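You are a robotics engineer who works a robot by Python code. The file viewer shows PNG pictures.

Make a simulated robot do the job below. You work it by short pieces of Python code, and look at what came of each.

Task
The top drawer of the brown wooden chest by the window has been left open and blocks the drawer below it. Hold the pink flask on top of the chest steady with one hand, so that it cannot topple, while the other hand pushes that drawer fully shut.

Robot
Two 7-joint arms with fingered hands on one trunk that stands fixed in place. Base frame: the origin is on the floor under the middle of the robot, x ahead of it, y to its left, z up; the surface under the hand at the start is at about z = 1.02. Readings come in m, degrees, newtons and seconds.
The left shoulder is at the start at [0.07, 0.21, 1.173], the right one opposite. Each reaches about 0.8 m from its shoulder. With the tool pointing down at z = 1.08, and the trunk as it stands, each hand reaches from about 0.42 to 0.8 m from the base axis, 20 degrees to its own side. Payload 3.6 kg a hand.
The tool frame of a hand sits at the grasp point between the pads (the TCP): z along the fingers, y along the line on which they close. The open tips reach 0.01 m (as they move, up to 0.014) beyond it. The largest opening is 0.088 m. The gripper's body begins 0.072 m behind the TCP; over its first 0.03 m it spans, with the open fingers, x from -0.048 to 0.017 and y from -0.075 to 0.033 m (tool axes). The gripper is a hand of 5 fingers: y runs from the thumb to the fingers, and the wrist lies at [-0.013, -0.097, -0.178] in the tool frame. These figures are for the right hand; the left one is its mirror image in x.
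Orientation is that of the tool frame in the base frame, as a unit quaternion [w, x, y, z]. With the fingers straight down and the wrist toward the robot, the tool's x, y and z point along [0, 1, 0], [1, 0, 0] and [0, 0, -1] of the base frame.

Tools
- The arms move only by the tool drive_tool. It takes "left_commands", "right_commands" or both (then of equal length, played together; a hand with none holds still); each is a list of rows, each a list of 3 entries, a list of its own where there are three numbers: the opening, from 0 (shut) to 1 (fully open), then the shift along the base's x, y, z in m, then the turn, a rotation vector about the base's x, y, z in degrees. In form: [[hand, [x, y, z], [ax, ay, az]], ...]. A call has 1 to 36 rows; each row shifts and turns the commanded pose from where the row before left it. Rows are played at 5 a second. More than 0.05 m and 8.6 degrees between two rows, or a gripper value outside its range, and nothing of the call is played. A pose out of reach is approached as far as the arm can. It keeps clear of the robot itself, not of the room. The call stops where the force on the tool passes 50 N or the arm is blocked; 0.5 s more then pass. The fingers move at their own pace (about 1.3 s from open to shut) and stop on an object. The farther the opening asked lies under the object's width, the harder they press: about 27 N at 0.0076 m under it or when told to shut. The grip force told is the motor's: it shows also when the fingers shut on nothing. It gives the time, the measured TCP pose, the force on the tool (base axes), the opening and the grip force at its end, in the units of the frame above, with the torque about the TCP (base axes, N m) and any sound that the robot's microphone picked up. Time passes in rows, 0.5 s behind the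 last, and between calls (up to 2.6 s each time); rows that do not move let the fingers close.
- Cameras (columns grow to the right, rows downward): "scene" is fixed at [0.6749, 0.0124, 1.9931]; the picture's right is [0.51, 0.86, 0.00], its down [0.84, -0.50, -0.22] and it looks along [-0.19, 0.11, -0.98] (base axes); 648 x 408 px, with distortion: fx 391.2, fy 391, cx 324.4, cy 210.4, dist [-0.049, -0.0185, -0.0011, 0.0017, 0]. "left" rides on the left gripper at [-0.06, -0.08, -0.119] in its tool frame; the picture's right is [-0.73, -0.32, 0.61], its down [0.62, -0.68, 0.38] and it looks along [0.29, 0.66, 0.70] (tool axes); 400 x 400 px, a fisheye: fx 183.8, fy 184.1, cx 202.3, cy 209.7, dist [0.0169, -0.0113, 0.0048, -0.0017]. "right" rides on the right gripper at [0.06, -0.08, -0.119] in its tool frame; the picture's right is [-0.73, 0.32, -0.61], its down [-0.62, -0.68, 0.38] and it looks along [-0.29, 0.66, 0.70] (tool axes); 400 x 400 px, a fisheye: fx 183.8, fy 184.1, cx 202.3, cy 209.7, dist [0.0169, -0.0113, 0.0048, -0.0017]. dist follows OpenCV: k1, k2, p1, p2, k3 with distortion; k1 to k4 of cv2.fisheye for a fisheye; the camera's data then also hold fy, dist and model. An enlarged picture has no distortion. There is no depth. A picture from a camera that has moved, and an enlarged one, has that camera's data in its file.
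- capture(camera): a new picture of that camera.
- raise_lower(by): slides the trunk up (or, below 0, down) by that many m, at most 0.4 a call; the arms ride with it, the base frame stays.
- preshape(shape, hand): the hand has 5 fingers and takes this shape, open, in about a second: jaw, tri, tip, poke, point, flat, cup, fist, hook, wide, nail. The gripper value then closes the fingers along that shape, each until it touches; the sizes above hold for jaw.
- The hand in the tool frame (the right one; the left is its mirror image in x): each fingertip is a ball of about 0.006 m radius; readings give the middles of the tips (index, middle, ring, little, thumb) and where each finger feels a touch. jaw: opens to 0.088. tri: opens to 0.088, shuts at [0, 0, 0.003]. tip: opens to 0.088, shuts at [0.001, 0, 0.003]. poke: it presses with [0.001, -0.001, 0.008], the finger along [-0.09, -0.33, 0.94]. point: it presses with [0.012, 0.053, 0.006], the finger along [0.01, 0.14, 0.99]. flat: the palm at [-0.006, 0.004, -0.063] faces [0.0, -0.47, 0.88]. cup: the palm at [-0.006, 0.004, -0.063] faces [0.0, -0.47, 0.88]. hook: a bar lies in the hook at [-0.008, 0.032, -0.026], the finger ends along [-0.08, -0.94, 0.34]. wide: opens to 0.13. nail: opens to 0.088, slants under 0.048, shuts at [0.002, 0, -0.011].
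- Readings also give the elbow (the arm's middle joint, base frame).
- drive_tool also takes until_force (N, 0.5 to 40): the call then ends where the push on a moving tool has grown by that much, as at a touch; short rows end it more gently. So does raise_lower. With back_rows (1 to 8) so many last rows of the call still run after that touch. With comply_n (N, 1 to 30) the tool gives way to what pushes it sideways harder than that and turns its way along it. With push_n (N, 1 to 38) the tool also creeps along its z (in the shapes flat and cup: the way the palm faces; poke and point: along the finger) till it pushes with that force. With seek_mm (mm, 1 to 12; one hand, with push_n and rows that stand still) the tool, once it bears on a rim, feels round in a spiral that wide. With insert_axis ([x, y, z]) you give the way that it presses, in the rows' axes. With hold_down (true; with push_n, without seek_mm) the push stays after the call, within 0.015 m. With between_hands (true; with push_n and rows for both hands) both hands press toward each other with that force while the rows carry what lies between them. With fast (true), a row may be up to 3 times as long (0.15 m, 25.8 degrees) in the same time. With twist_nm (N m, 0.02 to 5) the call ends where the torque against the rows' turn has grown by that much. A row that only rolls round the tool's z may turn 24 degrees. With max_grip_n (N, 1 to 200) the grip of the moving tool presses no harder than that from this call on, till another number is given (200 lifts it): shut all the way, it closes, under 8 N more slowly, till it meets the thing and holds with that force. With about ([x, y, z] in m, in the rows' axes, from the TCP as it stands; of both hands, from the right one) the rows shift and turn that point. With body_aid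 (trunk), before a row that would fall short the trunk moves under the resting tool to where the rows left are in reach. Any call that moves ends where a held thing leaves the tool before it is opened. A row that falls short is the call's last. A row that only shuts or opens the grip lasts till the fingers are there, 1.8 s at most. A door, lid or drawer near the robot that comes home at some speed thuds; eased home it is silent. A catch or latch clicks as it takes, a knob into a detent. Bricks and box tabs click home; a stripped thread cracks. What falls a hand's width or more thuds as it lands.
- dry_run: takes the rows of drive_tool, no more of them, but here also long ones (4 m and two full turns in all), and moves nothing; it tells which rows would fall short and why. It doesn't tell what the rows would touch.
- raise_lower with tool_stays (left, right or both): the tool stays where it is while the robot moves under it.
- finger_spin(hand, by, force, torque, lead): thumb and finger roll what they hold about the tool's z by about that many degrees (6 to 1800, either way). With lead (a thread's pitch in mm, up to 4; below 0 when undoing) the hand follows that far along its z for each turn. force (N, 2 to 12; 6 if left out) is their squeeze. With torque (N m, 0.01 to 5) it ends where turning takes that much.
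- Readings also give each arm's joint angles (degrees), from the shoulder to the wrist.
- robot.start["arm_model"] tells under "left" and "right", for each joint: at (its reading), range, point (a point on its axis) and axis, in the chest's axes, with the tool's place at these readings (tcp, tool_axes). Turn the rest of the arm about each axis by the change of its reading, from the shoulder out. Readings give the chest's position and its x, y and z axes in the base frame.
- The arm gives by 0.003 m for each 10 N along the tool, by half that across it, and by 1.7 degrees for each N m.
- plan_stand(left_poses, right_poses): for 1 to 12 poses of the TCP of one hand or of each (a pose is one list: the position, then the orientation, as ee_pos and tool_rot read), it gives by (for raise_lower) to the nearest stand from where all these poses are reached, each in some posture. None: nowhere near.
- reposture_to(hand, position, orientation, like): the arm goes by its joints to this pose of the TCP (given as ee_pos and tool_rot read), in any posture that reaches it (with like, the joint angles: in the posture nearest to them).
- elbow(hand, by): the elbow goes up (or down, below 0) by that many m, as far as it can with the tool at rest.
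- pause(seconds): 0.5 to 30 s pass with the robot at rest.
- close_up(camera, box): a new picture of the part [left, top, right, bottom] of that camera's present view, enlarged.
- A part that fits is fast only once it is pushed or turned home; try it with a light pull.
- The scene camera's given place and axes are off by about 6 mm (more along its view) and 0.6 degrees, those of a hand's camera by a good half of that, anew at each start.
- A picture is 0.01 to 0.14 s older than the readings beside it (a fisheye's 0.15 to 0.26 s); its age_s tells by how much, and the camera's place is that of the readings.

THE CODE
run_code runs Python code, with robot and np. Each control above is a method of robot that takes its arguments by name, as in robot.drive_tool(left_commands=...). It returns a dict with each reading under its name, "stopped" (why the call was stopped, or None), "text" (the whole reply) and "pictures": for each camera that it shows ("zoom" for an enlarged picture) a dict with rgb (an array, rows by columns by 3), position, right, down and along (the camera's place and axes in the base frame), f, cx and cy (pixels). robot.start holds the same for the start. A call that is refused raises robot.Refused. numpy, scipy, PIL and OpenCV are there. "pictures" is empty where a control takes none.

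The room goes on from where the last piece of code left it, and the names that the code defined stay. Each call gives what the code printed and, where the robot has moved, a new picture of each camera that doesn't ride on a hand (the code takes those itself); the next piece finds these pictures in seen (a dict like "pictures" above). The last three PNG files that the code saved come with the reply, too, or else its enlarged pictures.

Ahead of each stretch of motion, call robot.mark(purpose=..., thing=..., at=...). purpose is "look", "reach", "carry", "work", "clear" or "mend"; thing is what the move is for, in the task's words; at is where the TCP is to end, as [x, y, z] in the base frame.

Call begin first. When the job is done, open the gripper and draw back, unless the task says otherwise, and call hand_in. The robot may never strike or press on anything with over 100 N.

Request:
begin()

```text
The code runs in /workdir/runs/start0.
time: 0.0
left_ee_pos: [0.5353, 0.2134, 1.3424]
left_tool_rot: [-0.001, 0.708, 0.707, 0.0]
left_ft_force: [0.4, 0.2, 0.5]
left_torque: [-0.02, -0.01, -0.01]
left_gripper_width: 0.0878
left_gripper_force: 0.1
left_shape: jaw
left_fingertips: [[-0.0056, 0.0488, 0.0019], [0.0089, 0.0505, 0.0026], [0.0227, 0.0505, 0.0001], [0.0353, 0.0488, -0.0155], [-0.0002, -0.05, 0.0008]]
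left_joint angles: [-25.9, 146.5, 54.6, 76.2, 116.9, -77.7, 32.8]
left_elbow: [0.2015, 0.3578, 1.4064]
right_ee_pos: [0.4431, -0.1688, 1.247]
right_tool_rot: [0.0, 0.707, 0.707, 0.0]
right_ft_force: [0.6, -0.2, 0.4]
right_torque: [0.01, 0.0, -0.03]
right_gripper_width: 0.0873
right_gripper_force: 0.0
right_shape: jaw
right_fingertips: [[0.0052, 0.0492, 0.0015], [-0.0085, 0.0499, 0.003], [-0.0228, 0.05, 0.0003], [-0.0369, 0.0485, -0.0154], [0.0005, -0.05, 0.0009]]
right_joint angles: [-11.4, 140.1, 44.7, 114.3, 113.9, -65.1, 56.6]
right_elbow: [0.1432, -0.3898, 1.4099]
trunk travel left (down, up): [-0.708, 0.232]
chest position: [0.0034, -0.0008, 1.1724]
chest axes: [[1.0, 0.0, -0.0022], [0.0, 1.0, 0.0], [0.0022, 0.0, 1.0]]
at 0 s; pictures: scene
```

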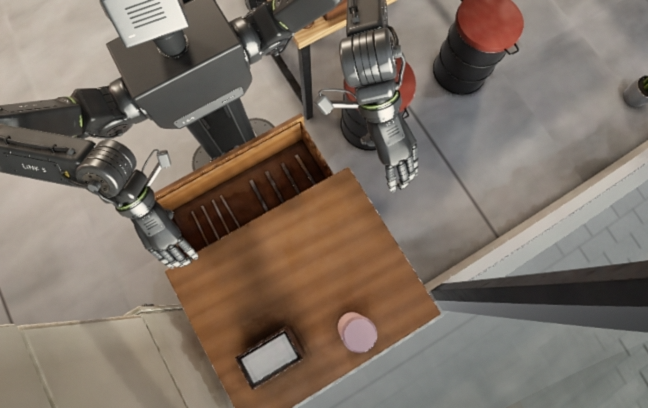

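```python
import numpy as np, cv2
from PIL import Image
print(robot.start.keys())
print(robot.start['arm_model'])
P0={}
for c in ['scene','left','right']:
    r=robot.capture(camera=c)
    p=r['pictures'][c]; P0[c]=p
    print(c,{k:v for k,v in p.items() if k!='rgb'})
    Image.fromarray(p['rgb']).resize((p['rgb'].shape[1]*2,p['rgb'].shape[0]*2),Image.LANCZOS).save(f'{c}0.png')
```

```text
dict_keys(['stopped', 'text', 'time', 'left_ee_pos', 'left_tool_rot', 'left_ft_force', 'left_torque', 'left_gripper_width', 'left_gripper_force', 'left_shape', 'left_fingertips', 'left_joint angles', 'left_elbow', 'right_ee_pos', 'right_tool_rot', 'right_ft_force', 'right_torque', 'right_gripper_width', 'right_gripper_force', 'right_shape', 'right_fingertips', 'right_joint angles', 'right_elbow', 'trunk travel left (down, up)', 'chest position', 'chest axes', 'pictures', 'arm_model'])
{'left': {'at': [-25.92, 146.54, 54.63, 76.23, 116.89, -77.73, 32.82], 'range': [[-66.0, 170.0], [-23.0, 147.0], [-147.0, 147.0], [2.0, 144.0], [-164.0, 164.0], [-81.0, 81.0], [-172.0, 172.0]], 'point': [[0.0675, 0.1424, 0.0003], [0.0675, 0.2103, 0.0003], [0.1009, 0.261, 0.0694], [0.1997, 0.3596, 0.2352], [0.278, 0.3306, 0.2858], [0.433, 0.2257, 0.3507], [0.4662, 0.2257, 0.3068]], 'axis': [[0.0, -1.0, 0.0], [0.9003, 0.0, -0.4352], [-0.3631, -0.5513, -0.7512], [0.5952, 0.483, -0.6422], [-0.7827, 0.5294, -0.3273], [-0.4315, -0.8405, -0.3277], [-0.6046, -0.0002, 0.7965]], 'slides': [False, False, False, False, False, False, False], 'tcp': [0.5305, 0.2132, 0.1732], 'tool_axes': [[-0.0003, 1.0, 0.0], [1.0, 0.0003, 0.0035], [0.0035, 0.0, -1.0]]}, 'right': {'at': [-11.43, 140.11, 44.74, 114.33, 113.87, -65.07, 56.57], 'range': [[-66.0, 170.0], [-23.0, 147.0], [-147.0, 147.0], [2.0, 144.0], [-164.0, 164.0], [-81.0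, 81.0], [-172.0, 172.0]], 'point': [[0.0675, -0.1424, 0.0003], [0.0675, -0.2103, 0.0003], [0.0813, -0.2693, 0.0695], [0.1365, -0.3913, 0.2399], [0.2108, -0.3313, 0.2604], [0.3401, -0.1816, 0.2537], [0.3734, -0.1816, 0.2099]], 'axis': [[0.0, -1.0, 0.0], [-0.9806, 0.0, 0.1961], [0.1505, -0.6413, 0.7524], [-0.6009, 0.545, 0.5847], [0.6533, 0.7564, -0.0336], [0.6644, -0.5514, 0.5046], [0.6046, -0.0004, -0.7965]], 'slides': [False, False, False, False, False, False, False], 'tcp': [0.4377, -0.169, 0.0763], 'tool_axes': [[0.0006, 1.0, 0.0], [1.0, -0.0006, 0.0035], [0.0035, 0.0, -1.0]]}}
scene {'position': array([0.6749, 0.0124, 1.9931]), 'right': array([0.5126, 0.8587, 0.    ]), 'down': array([ 0.8378, -0.5001, -0.2192]), 'along': array([-0.1883,  0.1124, -0.9757]), 'f': 391.2, 'cx': 324.4, 'cy': 210.4, 'fy': 391.0, 'dist': array([-0.049 , -0.0185, -0.0011,  0.0017,  0.    ]), 'model': 'radial', 'age_s': 0.084}
left {'position': array([0.4581, 0.1545, 1.4629]), 'right': array([-0.3238, -0.7258, -0.6069]), 'down': array([-0.6818,  0.6238, -0.3822]), 'along': array([ 0.656 ,  0.2899, -0.6969]), 'f': 183.8, 'cx': 202.3, 'cy': 209.7, 'fy': 184.1, 'dist': array([ 0.0169, -0.0113,  0.0048, -0.0017]), 'model': 'fisheye', 'age_s': 0.218}
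right {'position': array([ 0.3645, -0.1096,  1.3659]), 'right': array([ 0.3215, -0.7264,  0.6075]), 'down': array([-0.6832, -0.6222, -0.3824]), 'along': array([ 0.6558, -0.2921, -0.6962]), 'f': 183.8, 'cx': 202.3, 'cy': 209.7, 'fy': 184.1, 'dist': array([ 0.0169, -0.0113,  0.0048, -0.0017]), 'model': 'fisheye', 'age_s': 0.241}
at 0 s; pictures: scene0.png, left0.png, right0.png
```

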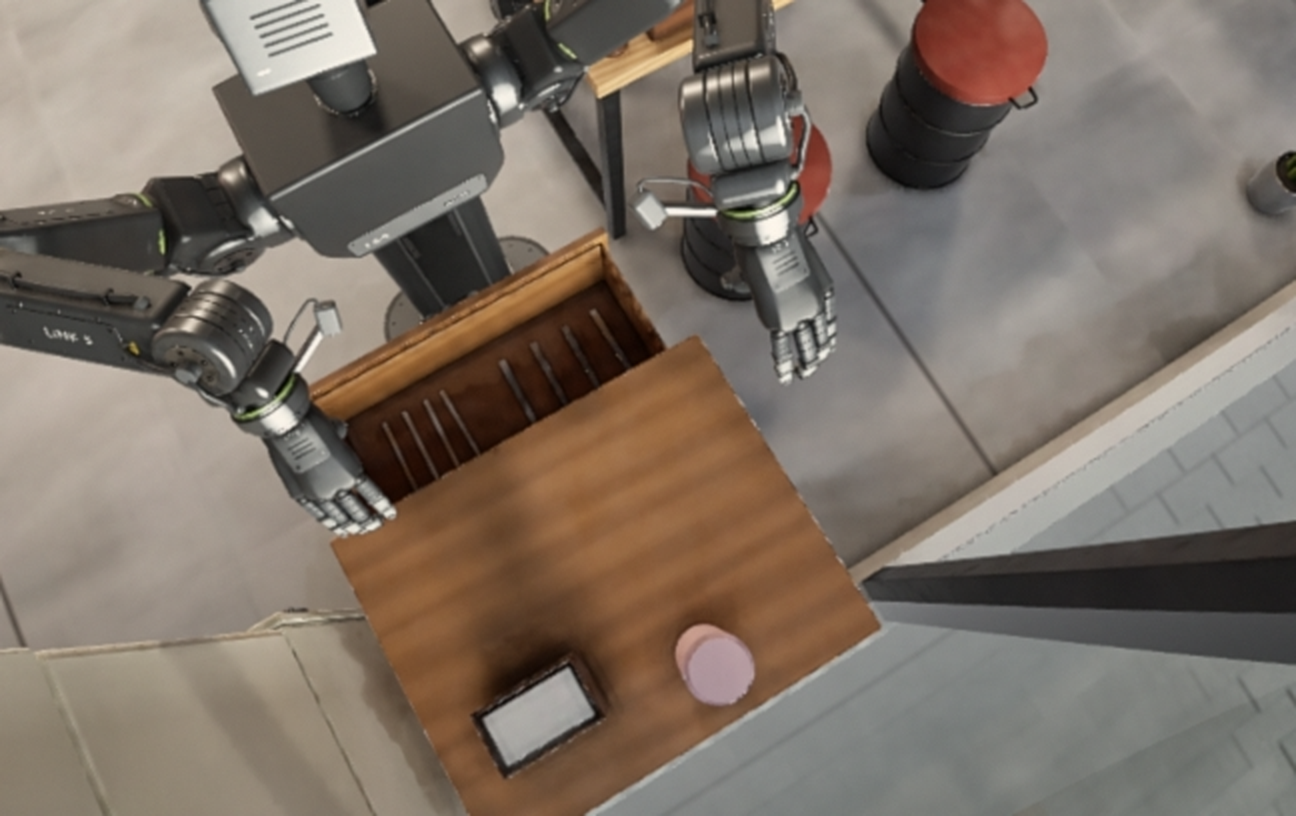

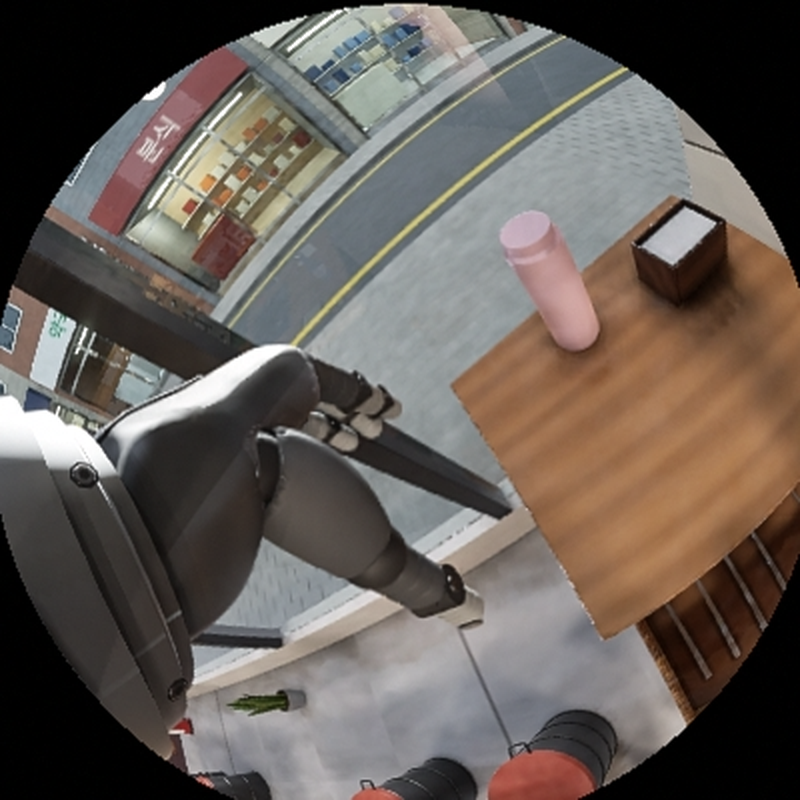

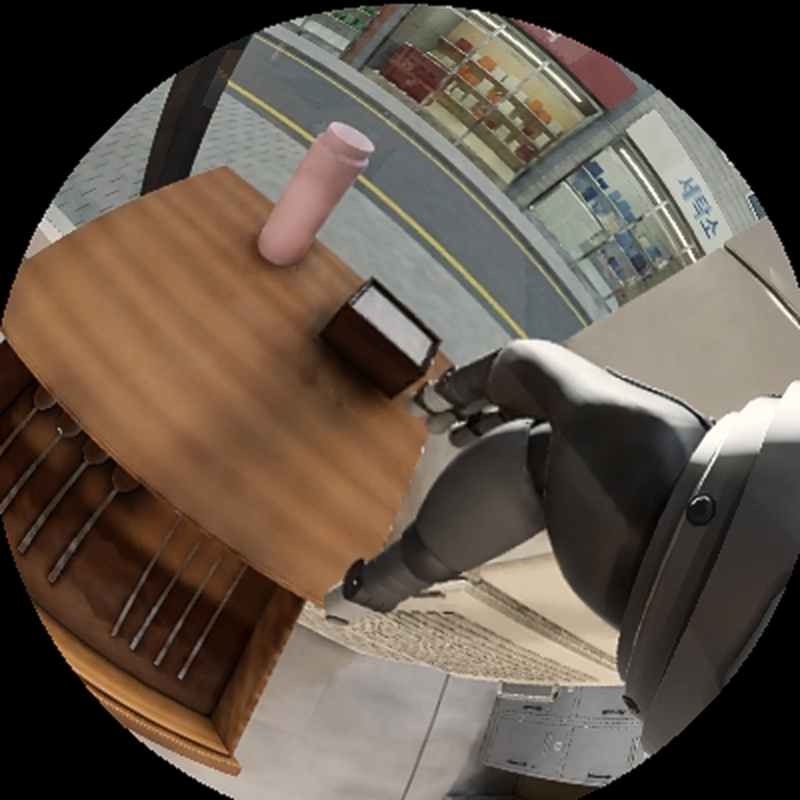

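```python
Z={}
def zoom(cam,box,name):
    r=robot.close_up(camera=cam,box=box); p=r['pictures']['zoom']; Z[name]=p
    print(name,p['rgb'].shape,{k:v for k,v in p.items() if k!='rgb'})
    Image.fromarray(p['rgb']).save(name+'.png'); return p
zoom('scene',[310,285,410,375],'zs_flask')
zoom('scene',[230,100,370,220],'zs_dl')
zoom('scene',[130,160,270,290],'zs_dr')
```

```text
zs_flask (411, 648, 3) {'position': array([0.6749, 0.0124, 1.9931]), 'right': array([0.5126, 0.8587, 0.    ]), 'down': array([ 0.8378, -0.5001, -0.2192]), 'along': array([-0.1883,  0.1124, -0.9757]), 'f': 1745.2, 'cx': 163.6, 'cy': -334.0, 'age_s': 0.084}
zs_dl (411, 648, 3) {'position': array([0.6749, 0.0124, 1.9931]), 'right': array([0.5126, 0.8587, 0.    ]), 'down': array([ 0.8378, -0.5001, -0.2192]), 'along': array([-0.1883,  0.1124, -0.9757]), 'f': 1328.5, 'cx': 407.9, 'cy': 377.6, 'age_s': 0.084}
zs_dr (411, 648, 3) {'position': array([0.6749, 0.0124, 1.9931]), 'right': array([0.5126, 0.8587, 0.    ]), 'down': array([ 0.8378, -0.5001, -0.2192]), 'along': array([-0.1883,  0.1124, -0.9757]), 'f': 1213.2, 'cx': 715.8, 'cy': 158.5, 'age_s': 0.084}
at 0 s; pictures: zs_flask.png, zs_dl.png, zs_dr.png
```

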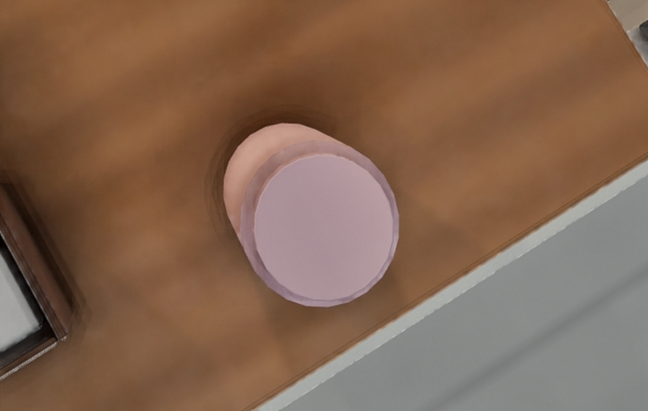

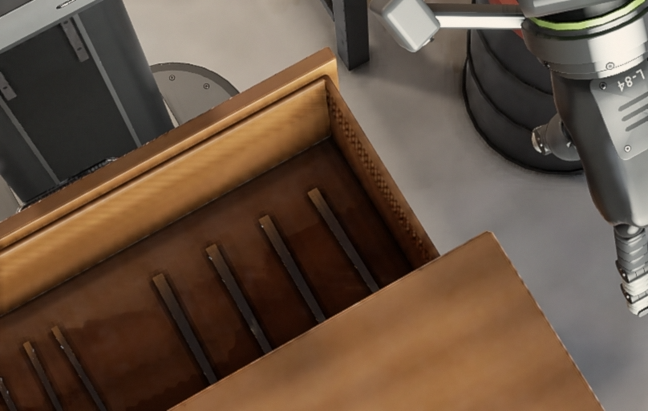

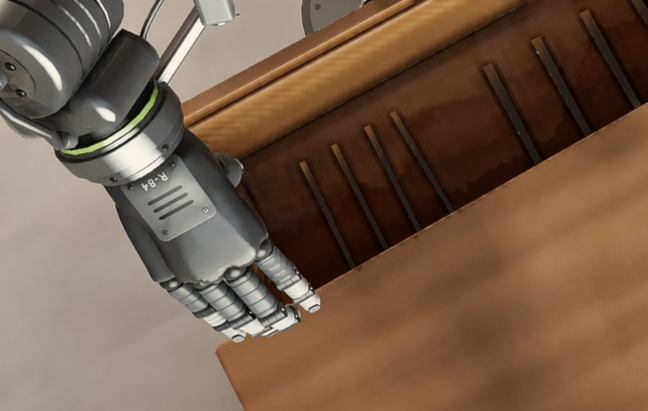

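```python
zoom('left',[235,90,315,190],'zl_flask')
zoom('right',[115,50,200,145],'zr_flask')
zoom('right',[20,280,170,400],'zr_drawer')
```

```text
zl_flask (400, 400, 3) {'position': array([0.4581, 0.1545, 1.4629]), 'right': array([-0.3238, -0.7258, -0.6069]), 'down': array([-0.6818,  0.6238, -0.3822]), 'along': array([ 0.656 ,  0.2899, -0.6969]), 'f': 510.6, 'cx': -60.9, 'cy': 455.2, 'age_s': 0.218}
zr_flask (400, 400, 3) {'position': array([ 0.3645, -0.1096,  1.3659]), 'right': array([ 0.3215, -0.7264,  0.6075]), 'down': array([-0.6832, -0.6222, -0.3824]), 'along': array([ 0.6558, -0.2921, -0.6962]), 'f': 424.2, 'cx': 354.6, 'cy': 555.1, 'age_s': 0.241}
zr_drawer (400, 400, 3) {'position': array([ 0.3645, -0.1096,  1.3659]), 'right': array([ 0.3215, -0.7264,  0.6075]), 'down': array([-0.6832, -0.6222, -0.3824]), 'along': array([ 0.6558, -0.2921, -0.6962]), 'f': 204.2, 'cx': 437.9, 'cy': -38.2, 'age_s': 0.241}
at 0 s; pictures: zl_flask.png, zr_flask.png, zr_drawer.png
```

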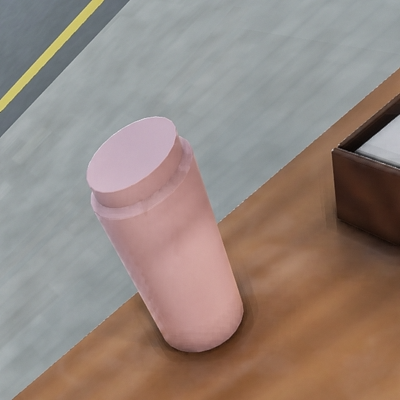

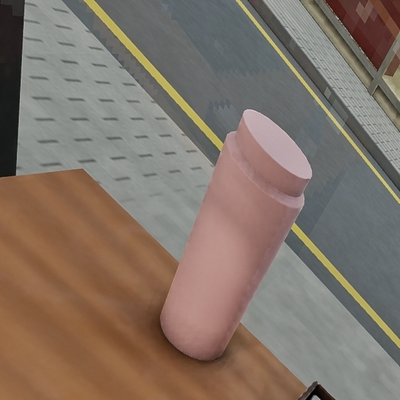

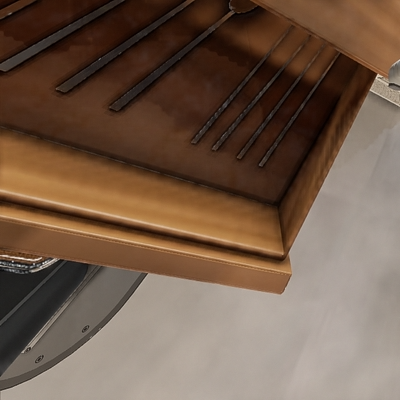

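```python
def ray(p,u,v):
    m=p.get('model')
    K=np.array([[p['f'],0,p['cx']],[0,p.get('fy',p['f']),p['cy']],[0,0,1.]])
    pt=np.array([[[u,v]]],float)
    if m=='fisheye': x,y=cv2.fisheye.undistortPoints(pt,K,np.array(p['dist']))[0,0]
    elif m=='radial': x,y=cv2.undistortPoints(pt,K,np.array(p['dist']))[0,0]
    else: x,y=(u-p['cx'])/p['f'],(v-p['cy'])/p['f']
    d=x*np.array(p['right'])+y*np.array(p['down'])+np.array(p['along'])
    return np.array(p['position']),d/np.linalg.norm(d)
def onz(p,u,v,z):
    o,d=ray(p,u,v); return o+d*(z-o[2])/d[2]
def tri(*obs):
    A=np.zeros((3,3));b=np.zeros(3);R=[]
    for p,u,v in obs:
        o,d=ray(p,u,v); M=np.eye(3)-np.outer(d,d);A+=M;b+=M@o;R.append((o,M))
    X=np.linalg.solve(A,b); return X.round(4),[round(float(np.linalg.norm(M@(X-o))),4) for o,M in R]
def proj(p,X):
    X=np.atleast_2d(X)-np.array(p['position'])
    c=np.stack([X@p['right'],X@p['down'],X@p['along']],1)
    m=p.get('model')
    K=np.array([[p['f'],0,p['cx']],[0,p.get('fy',p['f']),p['cy']],[0,0,1.]])
    if m=='fisheye':
        r=np.hypot(c[:,0],c[:,1]);th=np.arctan2(r,c[:,2]);k=p['dist']
        td=th*(1+k[0]*th**2+k[1]*th**4+k[2]*th**6+k[3]*th**8)
        return np.stack([K[0,0]*td*c[:,0]/r+K[0,2],K[1,1]*td*c[:,1]/r+K[1,2]],1)
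    if m=='radial': return cv2.projectPoints(c,np.zeros(3),np.zeros(3),K,np.array(p['dist']))[0][:,0]
    return np.stack([K[0,0]*c[:,0]/c[:,2]+K[0,2],K[1,1]*c[:,1]/c[:,2]+K[1,2]],1)
print('flask top',tri((Z['zs_flask'],324,226),(Z['zl_flask'],131.5,155),(Z['zr_flask'],277,144)))
S,L,R=P0['scene'],P0['left'],P0['right']
print('far left corner',tri((S,440.5,313.5),(L,225.5,192.5),(R,113,83)))
print('near left corner',tri((Z['zs_dl'],490,232),(L,302.5,319.5)))
print('near right corner',tri((Z['zs_dr'],216,346),(Z['zr_drawer'],388,80)))
for z in [1.0,1.01,1.02,1.03]:
    print(z,onz(S,440.5,313.5,z),onz(Z['zs_dl'],490,232,z),onz(Z['zs_dr'],216,346,z))
for z in [.96,.98,1.0]:
    print(z,onz(Z['zs_dl'],331,48,z),onz(Z['zs_dl'],337,60,z),onz(Z['zs_dl'],0,228,z),onz(Z['zr_drawer'],283,294,z),onz(Z['zr_drawer'],292,275,z),onz(Z['zr_drawer'],0,248,z))
```

```text
flask top (array([0.7704, 0.0351, 1.2262]), [0.0019, 0.0028, 0.002])
far left corner (array([0.8536, 0.232 , 1.0287]), [0.0036, 0.0047, 0.005])
near left corner (array([0.4325, 0.2275, 1.0645]), [0.0002, 0.0002])
near right corner (array([ 0.4203, -0.2793,  1.0206]), [0.0151, 0.0151])
1.0 [0.85519087 0.23909398 1.        ] [0.41564359 0.24226442 1.        ] [ 0.40931354 -0.30104699  1.        ]
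1.01 [0.85337544 0.23681129 1.01      ] [0.41825416 0.23994981 1.01      ] [ 0.41198786 -0.29789074  1.01      ]
1.02 [0.85156   0.2345286 1.02     ] [0.42086474 0.23763519 1.02      ] [ 0.41466217 -0.29473449  1.02      ]
1.03 [0.84974457 0.23224591 1.03      ] [0.42347532 0.23532058 1.03      ] [ 0.41733649 -0.29157825  1.03      ]
0.96 [0.19740469 0.22182945 0.96      ] [0.2094867  0.22066527 0.96      ] [ 0.1968894  -0.09073244  0.96      ] [ 0.20490477 -0.28145971  0.96      ] [ 0.21748796 -0.28158365  0.96      ] [ 0.2057864  -0.04657786  0.96      ]
0.98 [0.20664862 0.21777506 0.98      ] [0.21849673 0.21663341 0.98      ] [ 0.20614331 -0.08873588  0.98      ] [ 0.21276854 -0.27299163  0.98      ] [ 0.22473171 -0.27310946  0.98      ] [ 0.21360673 -0.04968316  0.98      ]
1.0 [0.21589256 0.21372067 1.        ] [0.22750676 0.21260156 1.        ] [ 0.21539722 -0.08673932  1.        ] [ 0.22063231 -0.26452354  1.        ] [ 0.23197547 -0.26463527  1.        ] [ 0.22142706 -0.05278847  1.        ]
at 0 s; pictures: none, as the robot has not moved
```

```python
a=Z['zs_dr'];b=Z['zr_drawer'];c=Z['zs_dl']
print(tri((a,303,162),(b,261,166)),tri((a,334,145),(b,239,158)),tri((a,367,126),(b,214,149)),tri((a,394,112),(b,194,143)))
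print(tri((a,488,64),(b,113,108)),tri((a,537,38),(b,60,91)))
for z in [.86,.88,.9,.92]: print(z,onz(c,331,135,z),onz(b,281,205,z))
zoom('scene',[195,135,265,180],'zs_handle')
zoom('right',[30,310,110,385],'zr_handle')
zoom('scene',[0,230,300,408],'zs_side')
```

```text
(array([ 0.2802, -0.1872,  0.9235]), [0.001, 0.001]) (array([ 0.2796, -0.1571,  0.9203]), [0.0017, 0.0017]) (array([ 0.2785, -0.1245,  0.9163]), [0.0027, 0.0027]) (array([ 0.2731, -0.1   ,  0.8964]), [0.004, 0.004])
(array([ 0.2747, -0.0022,  0.8845]), [0.0052, 0.0052]) (array([0.2711, 0.0516, 0.8708]), [0.005, 0.005])
0.86 [0.22566177 0.19891676 0.86      ] [ 0.23792839 -0.2580781   0.86      ]
0.88 [0.23359113 0.19562461 0.88      ] [ 0.24293221 -0.25220824  0.88      ]
0.9 [0.2415205  0.19233246 0.9       ] [ 0.24793603 -0.24633838  0.9       ]
0.92 [0.24944987 0.18904031 0.92      ] [ 0.25293985 -0.24046852  0.92      ]
zs_handle (411, 648, 3) {'position': array([0.6749, 0.0124, 1.9931]), 'right': array([0.5126, 0.8587, 0.    ]), 'down': array([ 0.8378, -0.5001, -0.2192]), 'along': array([-0.1883,  0.1124, -0.9757]), 'f': 3521.5, 'cx': 1179.8, 'cy': 684.2, 'age_s': 0.084}
zr_handle (400, 400, 3) {'position': array([ 0.3645, -0.1096,  1.3659]), 'right': array([ 0.3215, -0.7264,  0.6075]), 'down': array([-0.6832, -0.6222, -0.3824]), 'along': array([ 0.6558, -0.2921, -0.6962]), 'f': 261.3, 'cx': 560.2, 'cy': -160.6, 'age_s': 0.241}
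zs_side (411, 648, 3) {'position': array([0.6749, 0.0124, 1.9931]), 'right': array([0.5126, 0.8587, 0.    ]), 'down': array([ 0.8378, -0.5001, -0.2192]), 'along': array([-0.1883,  0.1124, -0.9757]), 'f': 768.0, 'cx': 695.9, 'cy': -26.2, 'age_s': 0.084}
at 0 s; pictures: zs_handle.png, zr_handle.png, zs_side.png
```

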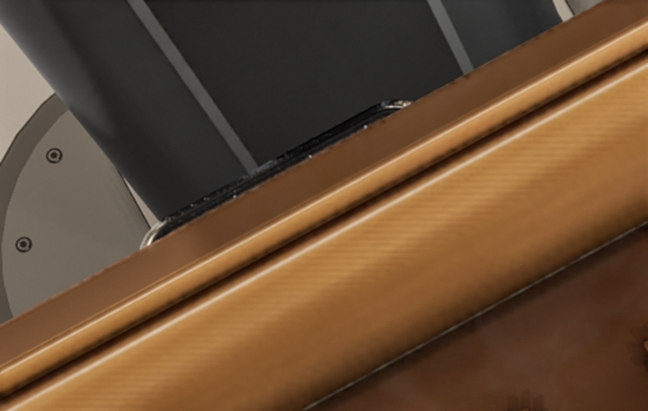

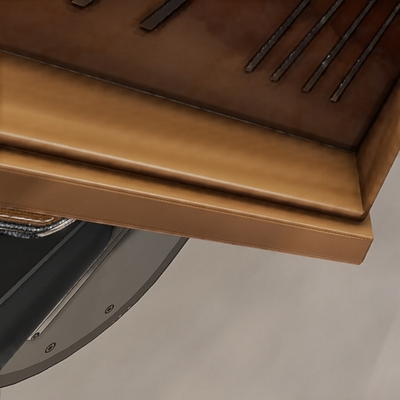

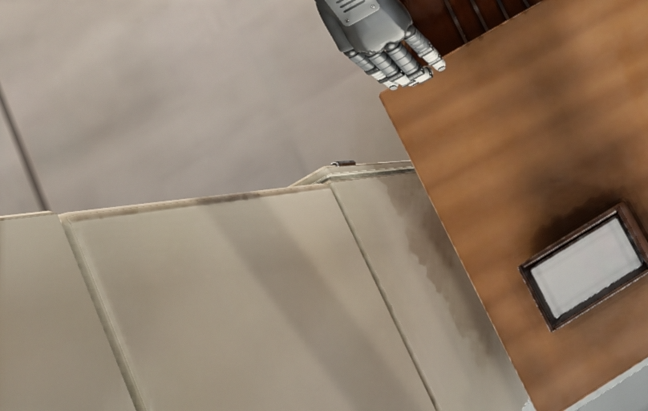

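```python
s=Z['zs_side']
for z in [0,0.1,0.5]: print('unit',z,onz(s,330,166,z),onz(s,330,183,z),onz(s,290,186,z),onz(s,410,162,z))
for z in [0.8,1.0,1.2,1.4]: print('unit',z,onz(s,58,214,z),onz(s,135,410,z))
h=Z['zs_handle']
for z in [.9,.93,.96]: print('handle',onz(h,145,240,z),onz(h,405,102,z),onz(h,270,162,z),onz(Z['zr_handle'],35,236,z),onz(Z['zr_handle'],75,220,z))
print('front',[onz(h,u,v,.99).round(4) for u,v in [(0,322),(628,0),(0,368),(647,24)]])
# window sill / post
print('sill',onz(S,430,283,0),onz(S,647,142,0),onz(S,440,290,0))
from scipy.spatial.transform import Rotation as Rot
def q2R(q): return Rot.from_quat([q[1],q[2],q[3],q[0]])
def R2q(Rr):
    q=Rr.as_quat(); return [float(q[3]),float(q[0]),float(q[1]),float(q[2])]
def axesR(y,z):
    z=np.array(z,float);z/=np.linalg.norm(z);y=np.array(y,float);y-=z*(y@z);y/=np.linalg.norm(y)
    return Rot.from_matrix(np.stack([np.cross(y,z),y,z],1))
Rdown=axesR([1,0,0],[0,0,-1])
def Rpush(pitch,yaw,roll=0): return Rot.from_euler('z',yaw,degrees=True)*Rot.from_euler('y',-pitch,degrees=True)*Rdown
def Rflask(yaw,pitch):
    return Rot.from_euler('z',yaw,degrees=True)*Rot.from_euler('y',pitch,degrees=True)*axesR([0,1,0],[1,0,0])
for pitch,yaw in [(0,0),(0,30),(20,0),(20,30),(40,0),(40,30),(40,45)]:
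    q=R2q(Rpush(pitch,yaw))
    r=robot.plan_stand(left_poses=[[0.77,0.035,1.14]+R2q(Rflask(-45,10))],right_poses=[[0.18,-0.19,1.03]+q,[0.18,-0.19,0.95]+q,[0.43,-0.19,0.95]+q])
    print(pitch,yaw,r['text'])
```

```text
unit 0 [ 0.24390557 -0.80349309  0.        ] [ 2.81623381e-01 -8.20978619e-01 -2.22044605e-16] [ 0.23689339 -0.91006708  0.        ] [ 0.33836133 -0.62617054  0.        ]
unit 0.1 [ 0.2655299 -0.7625572  0.1      ] [ 0.30135529 -0.77916543  0.1       ] [ 0.25886954 -0.86378405  0.1       ] [ 0.35524651 -0.59413147  0.1       ]
unit 0.5 [ 0.3520272  -0.59881367  0.5       ] [ 0.38028291 -0.61191269  0.5       ] [ 0.34677413 -0.67865193  0.5       ] [ 0.42278726 -0.46597523  0.5       ]
unit 0.8 [ 0.27268853 -0.85278079  0.8       ] [ 0.58074095 -0.85383244  0.8       ]
unit 1.0 [ 0.34011145 -0.70775007  1.        ] [ 0.59652488 -0.70862543  1.        ]
unit 1.2 [ 0.40753438 -0.56271934  1.2       ] [ 0.61230881 -0.56341841  1.2       ]
unit 1.4 [ 0.47495731 -0.41768862  1.4       ] [ 0.62809275 -0.4182114   1.4       ]
handle [ 0.16226768 -0.07620608  0.9       ] [0.16341533 0.01955473 0.9       ] [ 0.15920976 -0.02849964  0.9       ] [ 0.1728616  -0.06789901  0.9       ] [ 0.18130718 -0.08016254  0.9       ]
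handle [ 0.17633681 -0.0737743   0.93      ] [0.17745296 0.01935837 0.93      ] [ 0.17336282 -0.02737716  0.93      ] [ 0.18520148 -0.0705842   0.93      ] [ 0.19310324 -0.08205807  0.93      ]
handle [ 0.19040594 -0.07134251  0.96      ] [0.1914906  0.01916201 0.96      ] [ 0.18751588 -0.02625467  0.96      ] [ 0.19754137 -0.07326939  0.96      ] [ 0.2048993  -0.08395359  0.96      ]
front [array([ 0.2053, -0.1179,  0.99  ]), array([0.2111, 0.093 , 0.99  ]), array([ 0.2182, -0.1244,  0.99  ]), array([0.221 , 0.0942, 0.99  ])]
sill [0.88490564 0.50609227 0.        ] [0.89046885 2.0247083  0.        ] [0.93995357 0.52991617 0.        ]
0 0 by: None
0 30 by: None
20 0 by: None
20 30 by: None
40 0 by: 0.2
40 30 by: 0.2
40 45 by: 0.2
at 0 s; pictures: scene
```

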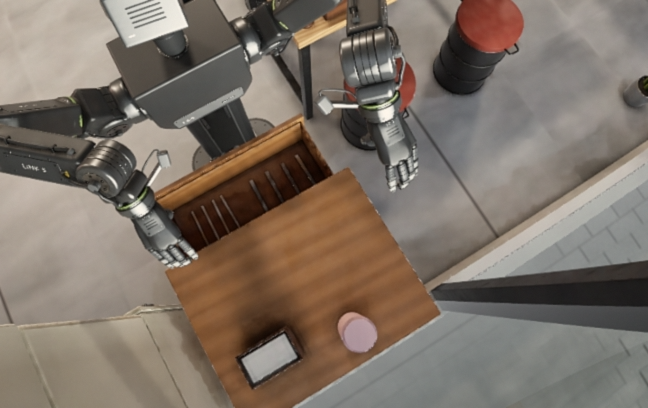

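```python
AM=robot.start['arm_model']
from scipy.optimize import least_squares
def fk(h,q,chest):
    m=AM[h];Rr=np.eye(3);t=np.zeros(3);pts=[]
    for i in range(7):
        ax=np.array(m['axis'][i]);ax=ax/np.linalg.norm(ax);p=np.array(m['point'][i])
        pts.append(Rr@p+t)
        Ri=Rot.from_rotvec(ax*np.radians(q[i]-m['at'][i])).as_matrix()
        t=Rr@(p-Ri@p)+t;Rr=Rr@Ri
    tcp=Rr@np.array(m['tcp'])+t; A=Rr@np.array(m['tool_axes']).T
    return tcp+chest,A,np.array(pts)+chest
def ik(h,pos,Rr,chest,q0,w=0.002,mid=0.0):
    rg=np.array(AM[h]['range']);c=rg.mean(1);hw=(rg[:,1]-rg[:,0])/2
    def f(q):
        p,A,_=fk(h,q,chest)
        return np.r_[(p-pos)*10,Rot.from_matrix(A@Rr.as_matrix().T).as_rotvec(),w*np.radians(q-q0),mid*((q-c)/hw)**3]
    s=least_squares(f,np.clip(q0,rg[:,0]+.1,rg[:,1]-.1),bounds=(rg[:,0],rg[:,1]))
    return s.x,np.linalg.norm(s.fun[:6])
ch0=np.array(robot.start['chest position'])
np.set_printoptions(precision=3,suppress=True,linewidth=160)
print(fk('right',AM['right']['at'],ch0)[2])
for pitch in [25,40,55,70]:
  for yaw in [0,20,40,60]:
    q=R2q(Rpush(pitch,yaw))
    r=robot.plan_stand(right_poses=[[0.18,-0.2,0.95]+q,[0.3,-0.2,0.95]+q,[0.43,-0.2,0.95]+q])
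    print(pitch,yaw,r['text'],end=' | ')
  print()
```

```text
[[ 0.071 -0.143  1.173]
 [ 0.071 -0.211  1.173]
 [ 0.085 -0.27   1.242]
 [ 0.14  -0.392  1.412]
 [ 0.214 -0.332  1.433]
 [ 0.344 -0.182  1.426]
 [ 0.377 -0.182  1.382]]
25 0 by: 0.2 | 25 20 by: 0.2 | 25 40 by: 0.2 | 25 60 by: 0.1 | 
40 0 by: 0.1 | 40 20 by: 0.1 | 40 40 by: 0.1 | 40 60 by: 0.1 | 
55 0 by: 0.1 | 55 20 by: 0.1 | 55 40 by: 0.0 | 55 60 by: 0.0 | 
70 0 by: 0.0 | 70 20 by: 0.1 | 70 40 by: 0.0 | 70 60 by: 0.0 |
at 0 s; pictures: scene
```

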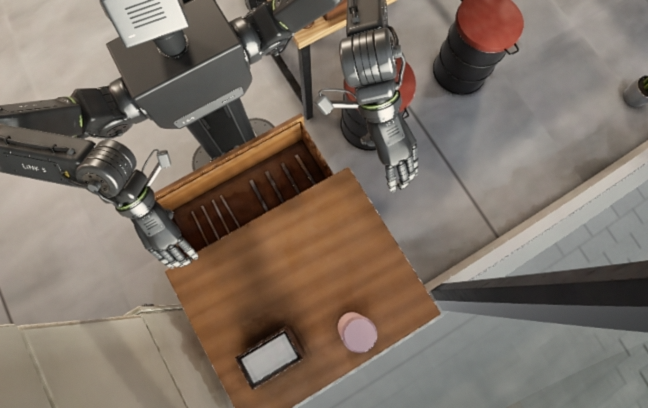

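```python
from scipy.interpolate import CubicSpline, PchipInterpolator
from scipy.spatial.transform import RotationSpline
def path(wps,n=None,vmax=0.04,wmax=7.0):
    # wps: list of (pos,Rot,opening); smooth, eased
    P=np.array([w[0] for w in wps],float);Rs=Rot.concatenate([w[1] for w in wps]);G=np.array([w[2] for w in wps],float)
    d=[max(np.linalg.norm(P[i+1]-P[i])/vmax,np.degrees((Rs[i+1]*Rs[i].inv()).magnitude())/wmax,1e-3) for i in range(len(P)-1)]
    t=np.r_[0,np.cumsum(d)]
    sp=PchipInterpolator(t,P);g=PchipInterpolator(t,G)
    rv=PchipInterpolator(t,(Rs*Rs[0].inv()).as_rotvec())
    N=n or int(np.ceil(t[-1]))+2
    while True:
        w=np.minimum(1,np.minimum(np.arange(1,N+1),np.arange(N,0,-1))/2.6)
        s=np.r_[0,np.cumsum(w)]/w.sum()*t[-1]
        p=sp(s);r=Rot.from_rotvec(rv(s))*Rs[0]
        dp=np.diff(p,axis=0);dr=np.degrees((r[1:]*r[:-1].inv()).as_rotvec())
        if n or (np.linalg.norm(dp,axis=1).max()<0.049 and np.linalg.norm(dr,axis=1).max()<8.4):break
        N+=1
    rows=[[float(np.clip(g(s[i+1]),0,1)),dp[i].tolist(),dr[i].tolist()] for i in range(N)]
    return rows,p,r
st=robot.start
pR=np.array(st['right_ee_pos']);RR=q2R(st['right_tool_rot']);pL=np.array(st['left_ee_pos']);RL=q2R(st['left_tool_rot'])
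for up in [0.12,0.2]:
  dz=np.array([0,0,up])
  for pitch,yaw in [(40,25),(50,35)]:
    Rp=Rpush(pitch,yaw)
    w=[(pR,RR,1),(np.array([0.34,-0.22,1.12])-dz,Rpush(pitch*.7,yaw),1),(np.array([0.18,-0.2,1.045])-dz,Rp,1),(np.array([0.17,-0.17,0.95])-dz,Rp,1)]
    rows,p,r=path(w)
    rows+= [[1,[0.045,0,0],[0,0,0]]]*6
    print(up,pitch,yaw,len(rows),robot.dry_run(right_commands=rows)['text'])
    q=np.array(AM['right']['at'])
    for i in range(len(p)):
        q,e=ik('right',p[i],r[i],ch0,q,mid=0.002)
        if i%5==0 or i==len(p)-1: print('   ',i,q.round(0),round(e,3),fk('right',q,ch0)[2][3]+dz)
```

```text
0.12 40 25 22 right hand would fall short: row 5, 6, 7, 8, 9, 10, 11, 12, 13, 14, 15, 16 (row 5: joint 4 at its end (1 is at the shoulder); short by 0.041 m and 6.0 degrees; another posture of the arm reaches the last pose; with body_aid the robot looks for a place from which the rows are in reach)
right fingertips at the last pose, as now bent (base frame): [[0.472, -0.149, 0.86], [0.479, -0.161, 0.86], [0.483, -0.175, 0.862], [0.478, -0.192, 0.873], [0.404, -0.186, 0.797]]
    0 [-13. 139.  47. 114. 113. -66.  57.] 0.0 [ 0.147 -0.395  1.528]
    5 [  4. 118.   1. 144.  74. -29.  55.] 0.144 [ 0.089 -0.482  1.439]
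    10 [-48. 119. -41. 144.  76.  81. -29.] 0.395 [ 0.183 -0.489  1.365]
    15 [-44.  76. -59. 139.  74.  63. -62.] 0.0 [ 0.015 -0.503  1.212]
    16 [-38.  73. -64. 135.  75.  62. -62.] 0.0 [ 0.012 -0.498  1.196]
0.12 50 35 23 right hand would fall short: row 5, 6, 7, 8, 9, 10, 11, 12, 13, 14, 15, 16, 17 (row 5: joint 4 at its end (1 is at the shoulder); short by 0.026 m and 5.0 degrees; another posture of the arm reaches the last pose; with body_aid the robot looks for a place from which the rows are in reach)
right fingertips at the last pose, as now bent (base frame): [[0.463, -0.147, 0.867], [0.472, -0.158, 0.867], [0.478, -0.171, 0.869], [0.474, -0.189, 0.877], [0.413, -0.188, 0.791]]
    0 [-13. 139.  47. 114. 113. -66.  57.] 0.0 [ 0.147 -0.395  1.528]
    5 [-10.  90.  25. 144.  76. -49.  37.] 0.077 [ 0.099 -0.518  1.301]
    10 [-59.  33.  36. 144. 124. -35. -75.] 0.212 [-0.129 -0.392  1.143]
    15 [ -66.  -17.   33.  136.  117.  -72. -107.] 0.0 [-0.191 -0.137  1.149]
    17 [ -66.  -12.   25.  127.  119.  -67. -118.] 0.0 [-0.195 -0.161  1.145]
0.2 40 25 24 right hand would fall short: row 5, 6, 7, 8, 9, 10, 11, 12, 13, 14, 15, 16, 17, 18 (row 5: joint 4 at its end (1 is at the shoulder); short by 0.021 m and 2.0 degrees; another posture of the arm reaches the last pose; with body_aid the robot looks for a place from which the rows are in reach)
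right fingertips at the last pose, as now bent (base frame): [[0.472, -0.149, 0.78], [0.479, -0.161, 0.78], [0.483, -0.175, 0.783], [0.478, -0.192, 0.794], [0.404, -0.186, 0.718]]
    0 [-13. 139.  47. 114. 113. -66.  57.] 0.0 [ 0.147 -0.395  1.608]
    5 [-13. 115.  17. 144.  62. -40.  68.] 0.055 [ 0.128 -0.485  1.501]
    10 [-35. 113. -27. 144. -70. -48. 143.] 0.162 [ 0.153 -0.499  1.444]
    15 [ -39.   79.  -62.  135. -106.  -64.  123.] 0.0 [ 0.029 -0.507  1.299]
    18 [ -29.   63.  -69.  118. -108.  -61.  127.] 0.0 [ 0.002 -0.473  1.226]
0.2 50 35 24 right hand would fall short: row 5, 6, 7, 8, 9, 10, 11, 12, 13, 14, 15, 16, 17 (row 5: joint 4 at its end (1 is at the shoulder); short by 0.019 m and 3.0 degrees; another posture of the arm reaches the last pose; with body_aid the robot looks for a place from which the rows are in reach)
right fingertips at the last pose, as now bent (base frame): [[0.463, -0.147, 0.787], [0.472, -0.158, 0.787], [0.478, -0.171, 0.789], [0.474, -0.189, 0.798], [0.413, -0.188, 0.712]]
    0 [-13. 139.  47. 114. 113. -66.  57.] 0.0 [ 0.147 -0.395  1.608]
    5 [-12. 103.  17. 144.  63. -41.  53.] 0.041 [ 0.114 -0.508  1.441]
    10 [-57.  52.  23. 144.  67. -13. -22.] 0.0 [-0.064 -0.461  1.253]
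    15 [ -66.   -5.   26.  126.  124.  -63. -117.] 0.0 [-0.198 -0.199  1.223]
    18 [ -60.   -2.   17.  109.  128.  -62. -133.] 0.0 [-0.179 -0.211  1.193]
at 0 s; pictures: scene
```

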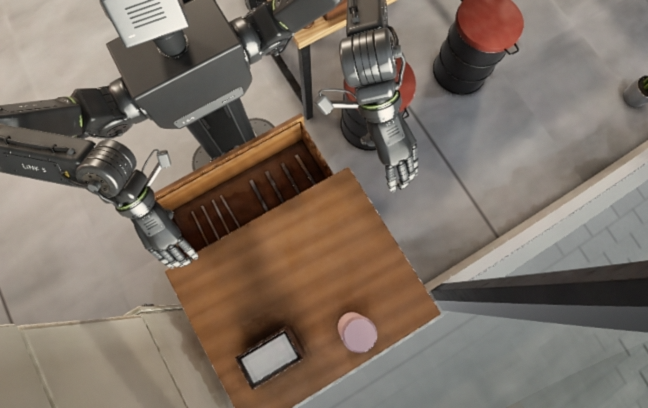

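```python
def draw_cyl(p,c,name,r=0.0345,z0=1.02,z1=1.203,rl=0.0295,z2=1.226,sc=2,extra=[]):
    im=cv2.resize(p['rgb'],None,fx=sc,fy=sc,interpolation=cv2.INTER_CUBIC).copy()
    a=np.linspace(0,2*np.pi,48)
    for rr,z in [(r,z0),(r,z0+.02),(r,(z0+z1)/2),(r,z1),(rl,z2)]:
        for u,v in proj(p,np.stack([c[0]+rr*np.cos(a),c[1]+rr*np.sin(a),0*a+z],1)):
            cv2.circle(im,(int((u+.5)*sc),int((v+.5)*sc)),1,(0,255,0),-1)
    for X in extra:
        u,v=proj(p,X)[0]; cv2.circle(im,(int((u+.5)*sc),int((v+.5)*sc)),3,(255,0,0),-1)
    Image.fromarray(im).save(name)
for n in ['zs_flask','zl_flask','zr_flask']: draw_cyl(Z[n],[0.7704,0.0351],'o_'+n+'.png')
up=0.17;dz=np.array([0,0,up])
for pitch,yaw in [(45,30),(50,35),(45,40)]:
    Rp=Rpush(pitch,yaw)
    w=[(pR,RR,1),(pR-dz,RR,1),(np.array([0.43,-0.24,1.16])-dz,Rpush(pitch*.6,yaw*.8),1),(np.array([0.33,-0.25,1.07])-dz,Rp,1),(np.array([0.19,-0.23,1.035])-dz,Rp,1),(np.array([0.165,-0.18,0.95])-dz,Rp,1)]
    rows,p,r=path(w)
    rows+= [[1,[0.045,0,0],[0,0,0]]]*6
    print(up,pitch,yaw,len(rows),robot.dry_run(right_commands=rows)['text'])
    q=np.array(AM['right']['at'])
    for i in range(len(p)):
        q,e=ik('right',p[i],r[i],ch0,q,mid=0.002)
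        if i%3==0 or i==len(p)-1: print('   ',i,q.round(0),round(e,3),fk('right',q,ch0)[2][3]+dz)
F=np.array([0.7704,0.0351,1.135])
for yaw in [-40,-50]:
    Rf=Rflask(yaw,5);zf=Rf.as_matrix()[:,2]
    w=[(pL,RL,1),(pL-dz,RL,1),(F-0.1*zf-dz,Rf,1),(F-dz+0.005*zf,Rf,1)]
    rows,p,r=path(w)
    print(yaw,len(rows),robot.dry_run(left_commands=rows)['text'])
    q=np.array(AM['left']['at'])
    for i in range(len(p)):
        q,e=ik('left',p[i],r[i],ch0,q,mid=0.002)
        if i%4==0 or i==len(p)-1: print('   ',i,q.round(0),round(e,3),fk('left',q,ch0)[2][3]+dz)
```

```text
0.17 45 30 29 every row is in reach
right fingertips at the last pose, as now bent (base frame): [[0.462, -0.158, 0.814], [0.47, -0.17, 0.814], [0.476, -0.183, 0.816], [0.471, -0.2, 0.826], [0.403, -0.198, 0.744]]
    0 [-13. 139.  47. 114. 113. -66.  57.] 0.0 [ 0.147 -0.395  1.578]
    3 [-21. 135.  45. 127.  97. -60.  71.] 0.0 [ 0.173 -0.413  1.552]
    6 [-32. 134.  42. 134.  76. -57.  86.] 0.0 [ 0.21  -0.42   1.522]
    9 [-30. 114.  25. 143.  43. -46.  81.] 0.0 [ 0.162 -0.487  1.446]
    12 [-36.  70.  20. 142.  35. -30.  35.] 0.0 [ 0.039 -0.503  1.25 ]
    15 [-64.  53.  20. 136.  22.  10.  19.] 0.0 [-0.077 -0.461  1.239]
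    18 [-66.   3.  31. 137. -58.  48.  80.] 0.0 [-0.198 -0.245  1.195]
    21 [-66. -12.  29. 128. -62.  63.  66.] 0.0 [-0.195 -0.162  1.196]
    23 [-66.  -7.  20. 120. -58.  57.  54.] 0.0 [-0.197 -0.182  1.193]
0.17 50 35 30 every row is in reach
right fingertips at the last pose, as now bent (base frame): [[0.458, -0.157, 0.816], [0.467, -0.168, 0.817], [0.473, -0.181, 0.818], [0.469, -0.199, 0.827], [0.408, -0.198, 0.741]]
    0 [-13. 139.  47. 114. 113. -66.  57.] 0.0 [ 0.147 -0.395  1.578]
    3 [-21. 135.  45. 127.  97. -60.  71.] 0.0 [ 0.173 -0.413  1.552]
    6 [-32. 134.  42. 134.  77. -57.  86.] 0.0 [ 0.21  -0.419  1.522]
    9 [-32. 117.  28. 142.  48. -47.  83.] 0.0 [ 0.173 -0.477  1.46 ]
    12 [-33.  75.  22. 141.  43. -31.  34.] 0.0 [ 0.057 -0.51   1.271]
    15 [-60.  62.  21. 133.  32.  13.  17.] 0.0 [-0.034 -0.486  1.251]
    18 [-66.  26.  25. 132. -34.  37.  63.] 0.0 [-0.165 -0.357  1.208]
    21 [-66.  -2.  31. 128. -53.  63.  67.] 0.0 [-0.199 -0.214  1.194]
    24 [-65.   3.  16. 115. -47.  58.  47.] 0.0 [-0.194 -0.235  1.188]
0.17 45 40 30 every row is in reach
right fingertips at the last pose, as now bent (base frame): [[0.458, -0.153, 0.814], [0.468, -0.163, 0.814], [0.476, -0.175, 0.816], [0.474, -0.193, 0.826], [0.407, -0.202, 0.744]]
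    0 [-13. 139.  47. 114. 113. -66.  57.] 0.0 [ 0.147 -0.395  1.578]
    3 [-21. 135.  45. 127.  96. -60.  71.] 0.0 [ 0.173 -0.413  1.552]
    6 [-32. 134.  42. 134.  77. -57.  86.] 0.0 [ 0.21  -0.42   1.522]
    9 [-31. 117.  28. 141.  51. -45.  79.] 0.0 [ 0.172 -0.477  1.461]
    12 [-29.  77.  21. 139.  55. -33.  23.] 0.0 [ 0.066 -0.512  1.278]
    15 [-39.  34.  26. 133. 101. -38. -59.] 0.0 [-0.064 -0.394  1.135]
    18 [-52.   9.  35. 133. 113. -58. -86.] 0.0 [-0.152 -0.276  1.14 ]
    21 [ -65.   -1.   33.  131.  120.  -65. -105.] 0.0 [-0.196 -0.222  1.188]
    24 [ -64.    0.   20.  119.  120.  -61. -121.] 0.0 [-0.191 -0.221  1.181]
-40 28 left hand would fall short: row 18, 19, 20, 21, 22, 23, 24, 25, 26, 27 (row 18: joint 1, 7 at its end (1 is at the shoulder); short by 0.018 m and 7.0 degrees; another posture of the arm reaches the last pose; with body_aid the robot looks for a place from which the rows are in reach)
left fingertips at the last pose, as now bent (base frame): [[0.807, 0.068, 0.971], [0.808, 0.068, 0.957], [0.804, 0.071, 0.943], [0.79, 0.08, 0.931], [0.743, -0.008, 0.966]]
    0 [-25. 147.  53.  76. 118. -77.  32.] 0.0 [0.202 0.357 1.579]
    4 [-28. 139.  48.  98. 107. -64.  45.] 0.0 [0.202 0.396 1.55 ]
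    8 [-34. 134.  45. 109.  93. -55.  59.] 0.0 [0.215 0.417 1.52 ]
    12 [-42. 127.  41. 117.  66. -40.  93.] 0.0 [0.222 0.441 1.478]
    16 [-64. 125.  47. 118.  12. -40. 157.] 0.0 [0.254 0.448 1.411]
    20 [-66. 141.  45. 106.  23. -40. 172.] 0.432 [0.307 0.388 1.426]
    24 [-66. 147.  43.  94.  36. -25. 172.] 0.787 [0.324 0.36  1.433]
    28 [-66. 147.  45.  91.  36. -19. 172.] 1.493 [0.324 0.359 1.434]
-50 27 left hand would fall short: row 17, 18, 19, 20, 21, 22, 23, 24, 25, 26 (row 17: joint 1, 7 at its end (1 is at the shoulder); short by 0.012 m and 5.0 degrees; another posture of the arm reaches the last pose; with body_aid the robot looks for a place from which the rows are in reach)
left fingertips at the last pose, as now bent (base frame): [[0.812, 0.061, 0.971], [0.813, 0.061, 0.957], [0.81, 0.065, 0.943], [0.797, 0.076, 0.931], [0.735, -0.002, 0.966]]
    0 [-25. 147.  53.  76. 118. -77.  32.] 0.0 [0.202 0.357 1.579]
    4 [-28. 139.  48.  98. 107. -64.  45.] 0.0 [0.202 0.396 1.55 ]
    8 [-34. 134.  45. 109.  93. -55.  59.] 0.0 [0.215 0.418 1.518]
    12 [-43. 127.  41. 114.  69. -36.  90.] 0.0 [0.224 0.443 1.473]
    16 [-66. 125.  47. 112.   5. -29. 164.] 0.0 [0.256 0.448 1.404]
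    20 [-66. 143.  42.  97.  26. -26. 172.] 0.477 [0.313 0.38  1.428]
    24 [-66. 147.  42.  90.  35. -17. 172.] 0.901 [0.324 0.36  1.432]
    27 [-66. 147.  45.  90.  34. -17. 172.] 1.46 [0.324 0.359 1.434]
at 0 s; pictures: scene, o_zs_flask.png, o_zl_flask.png, o_zr_flask.png
```

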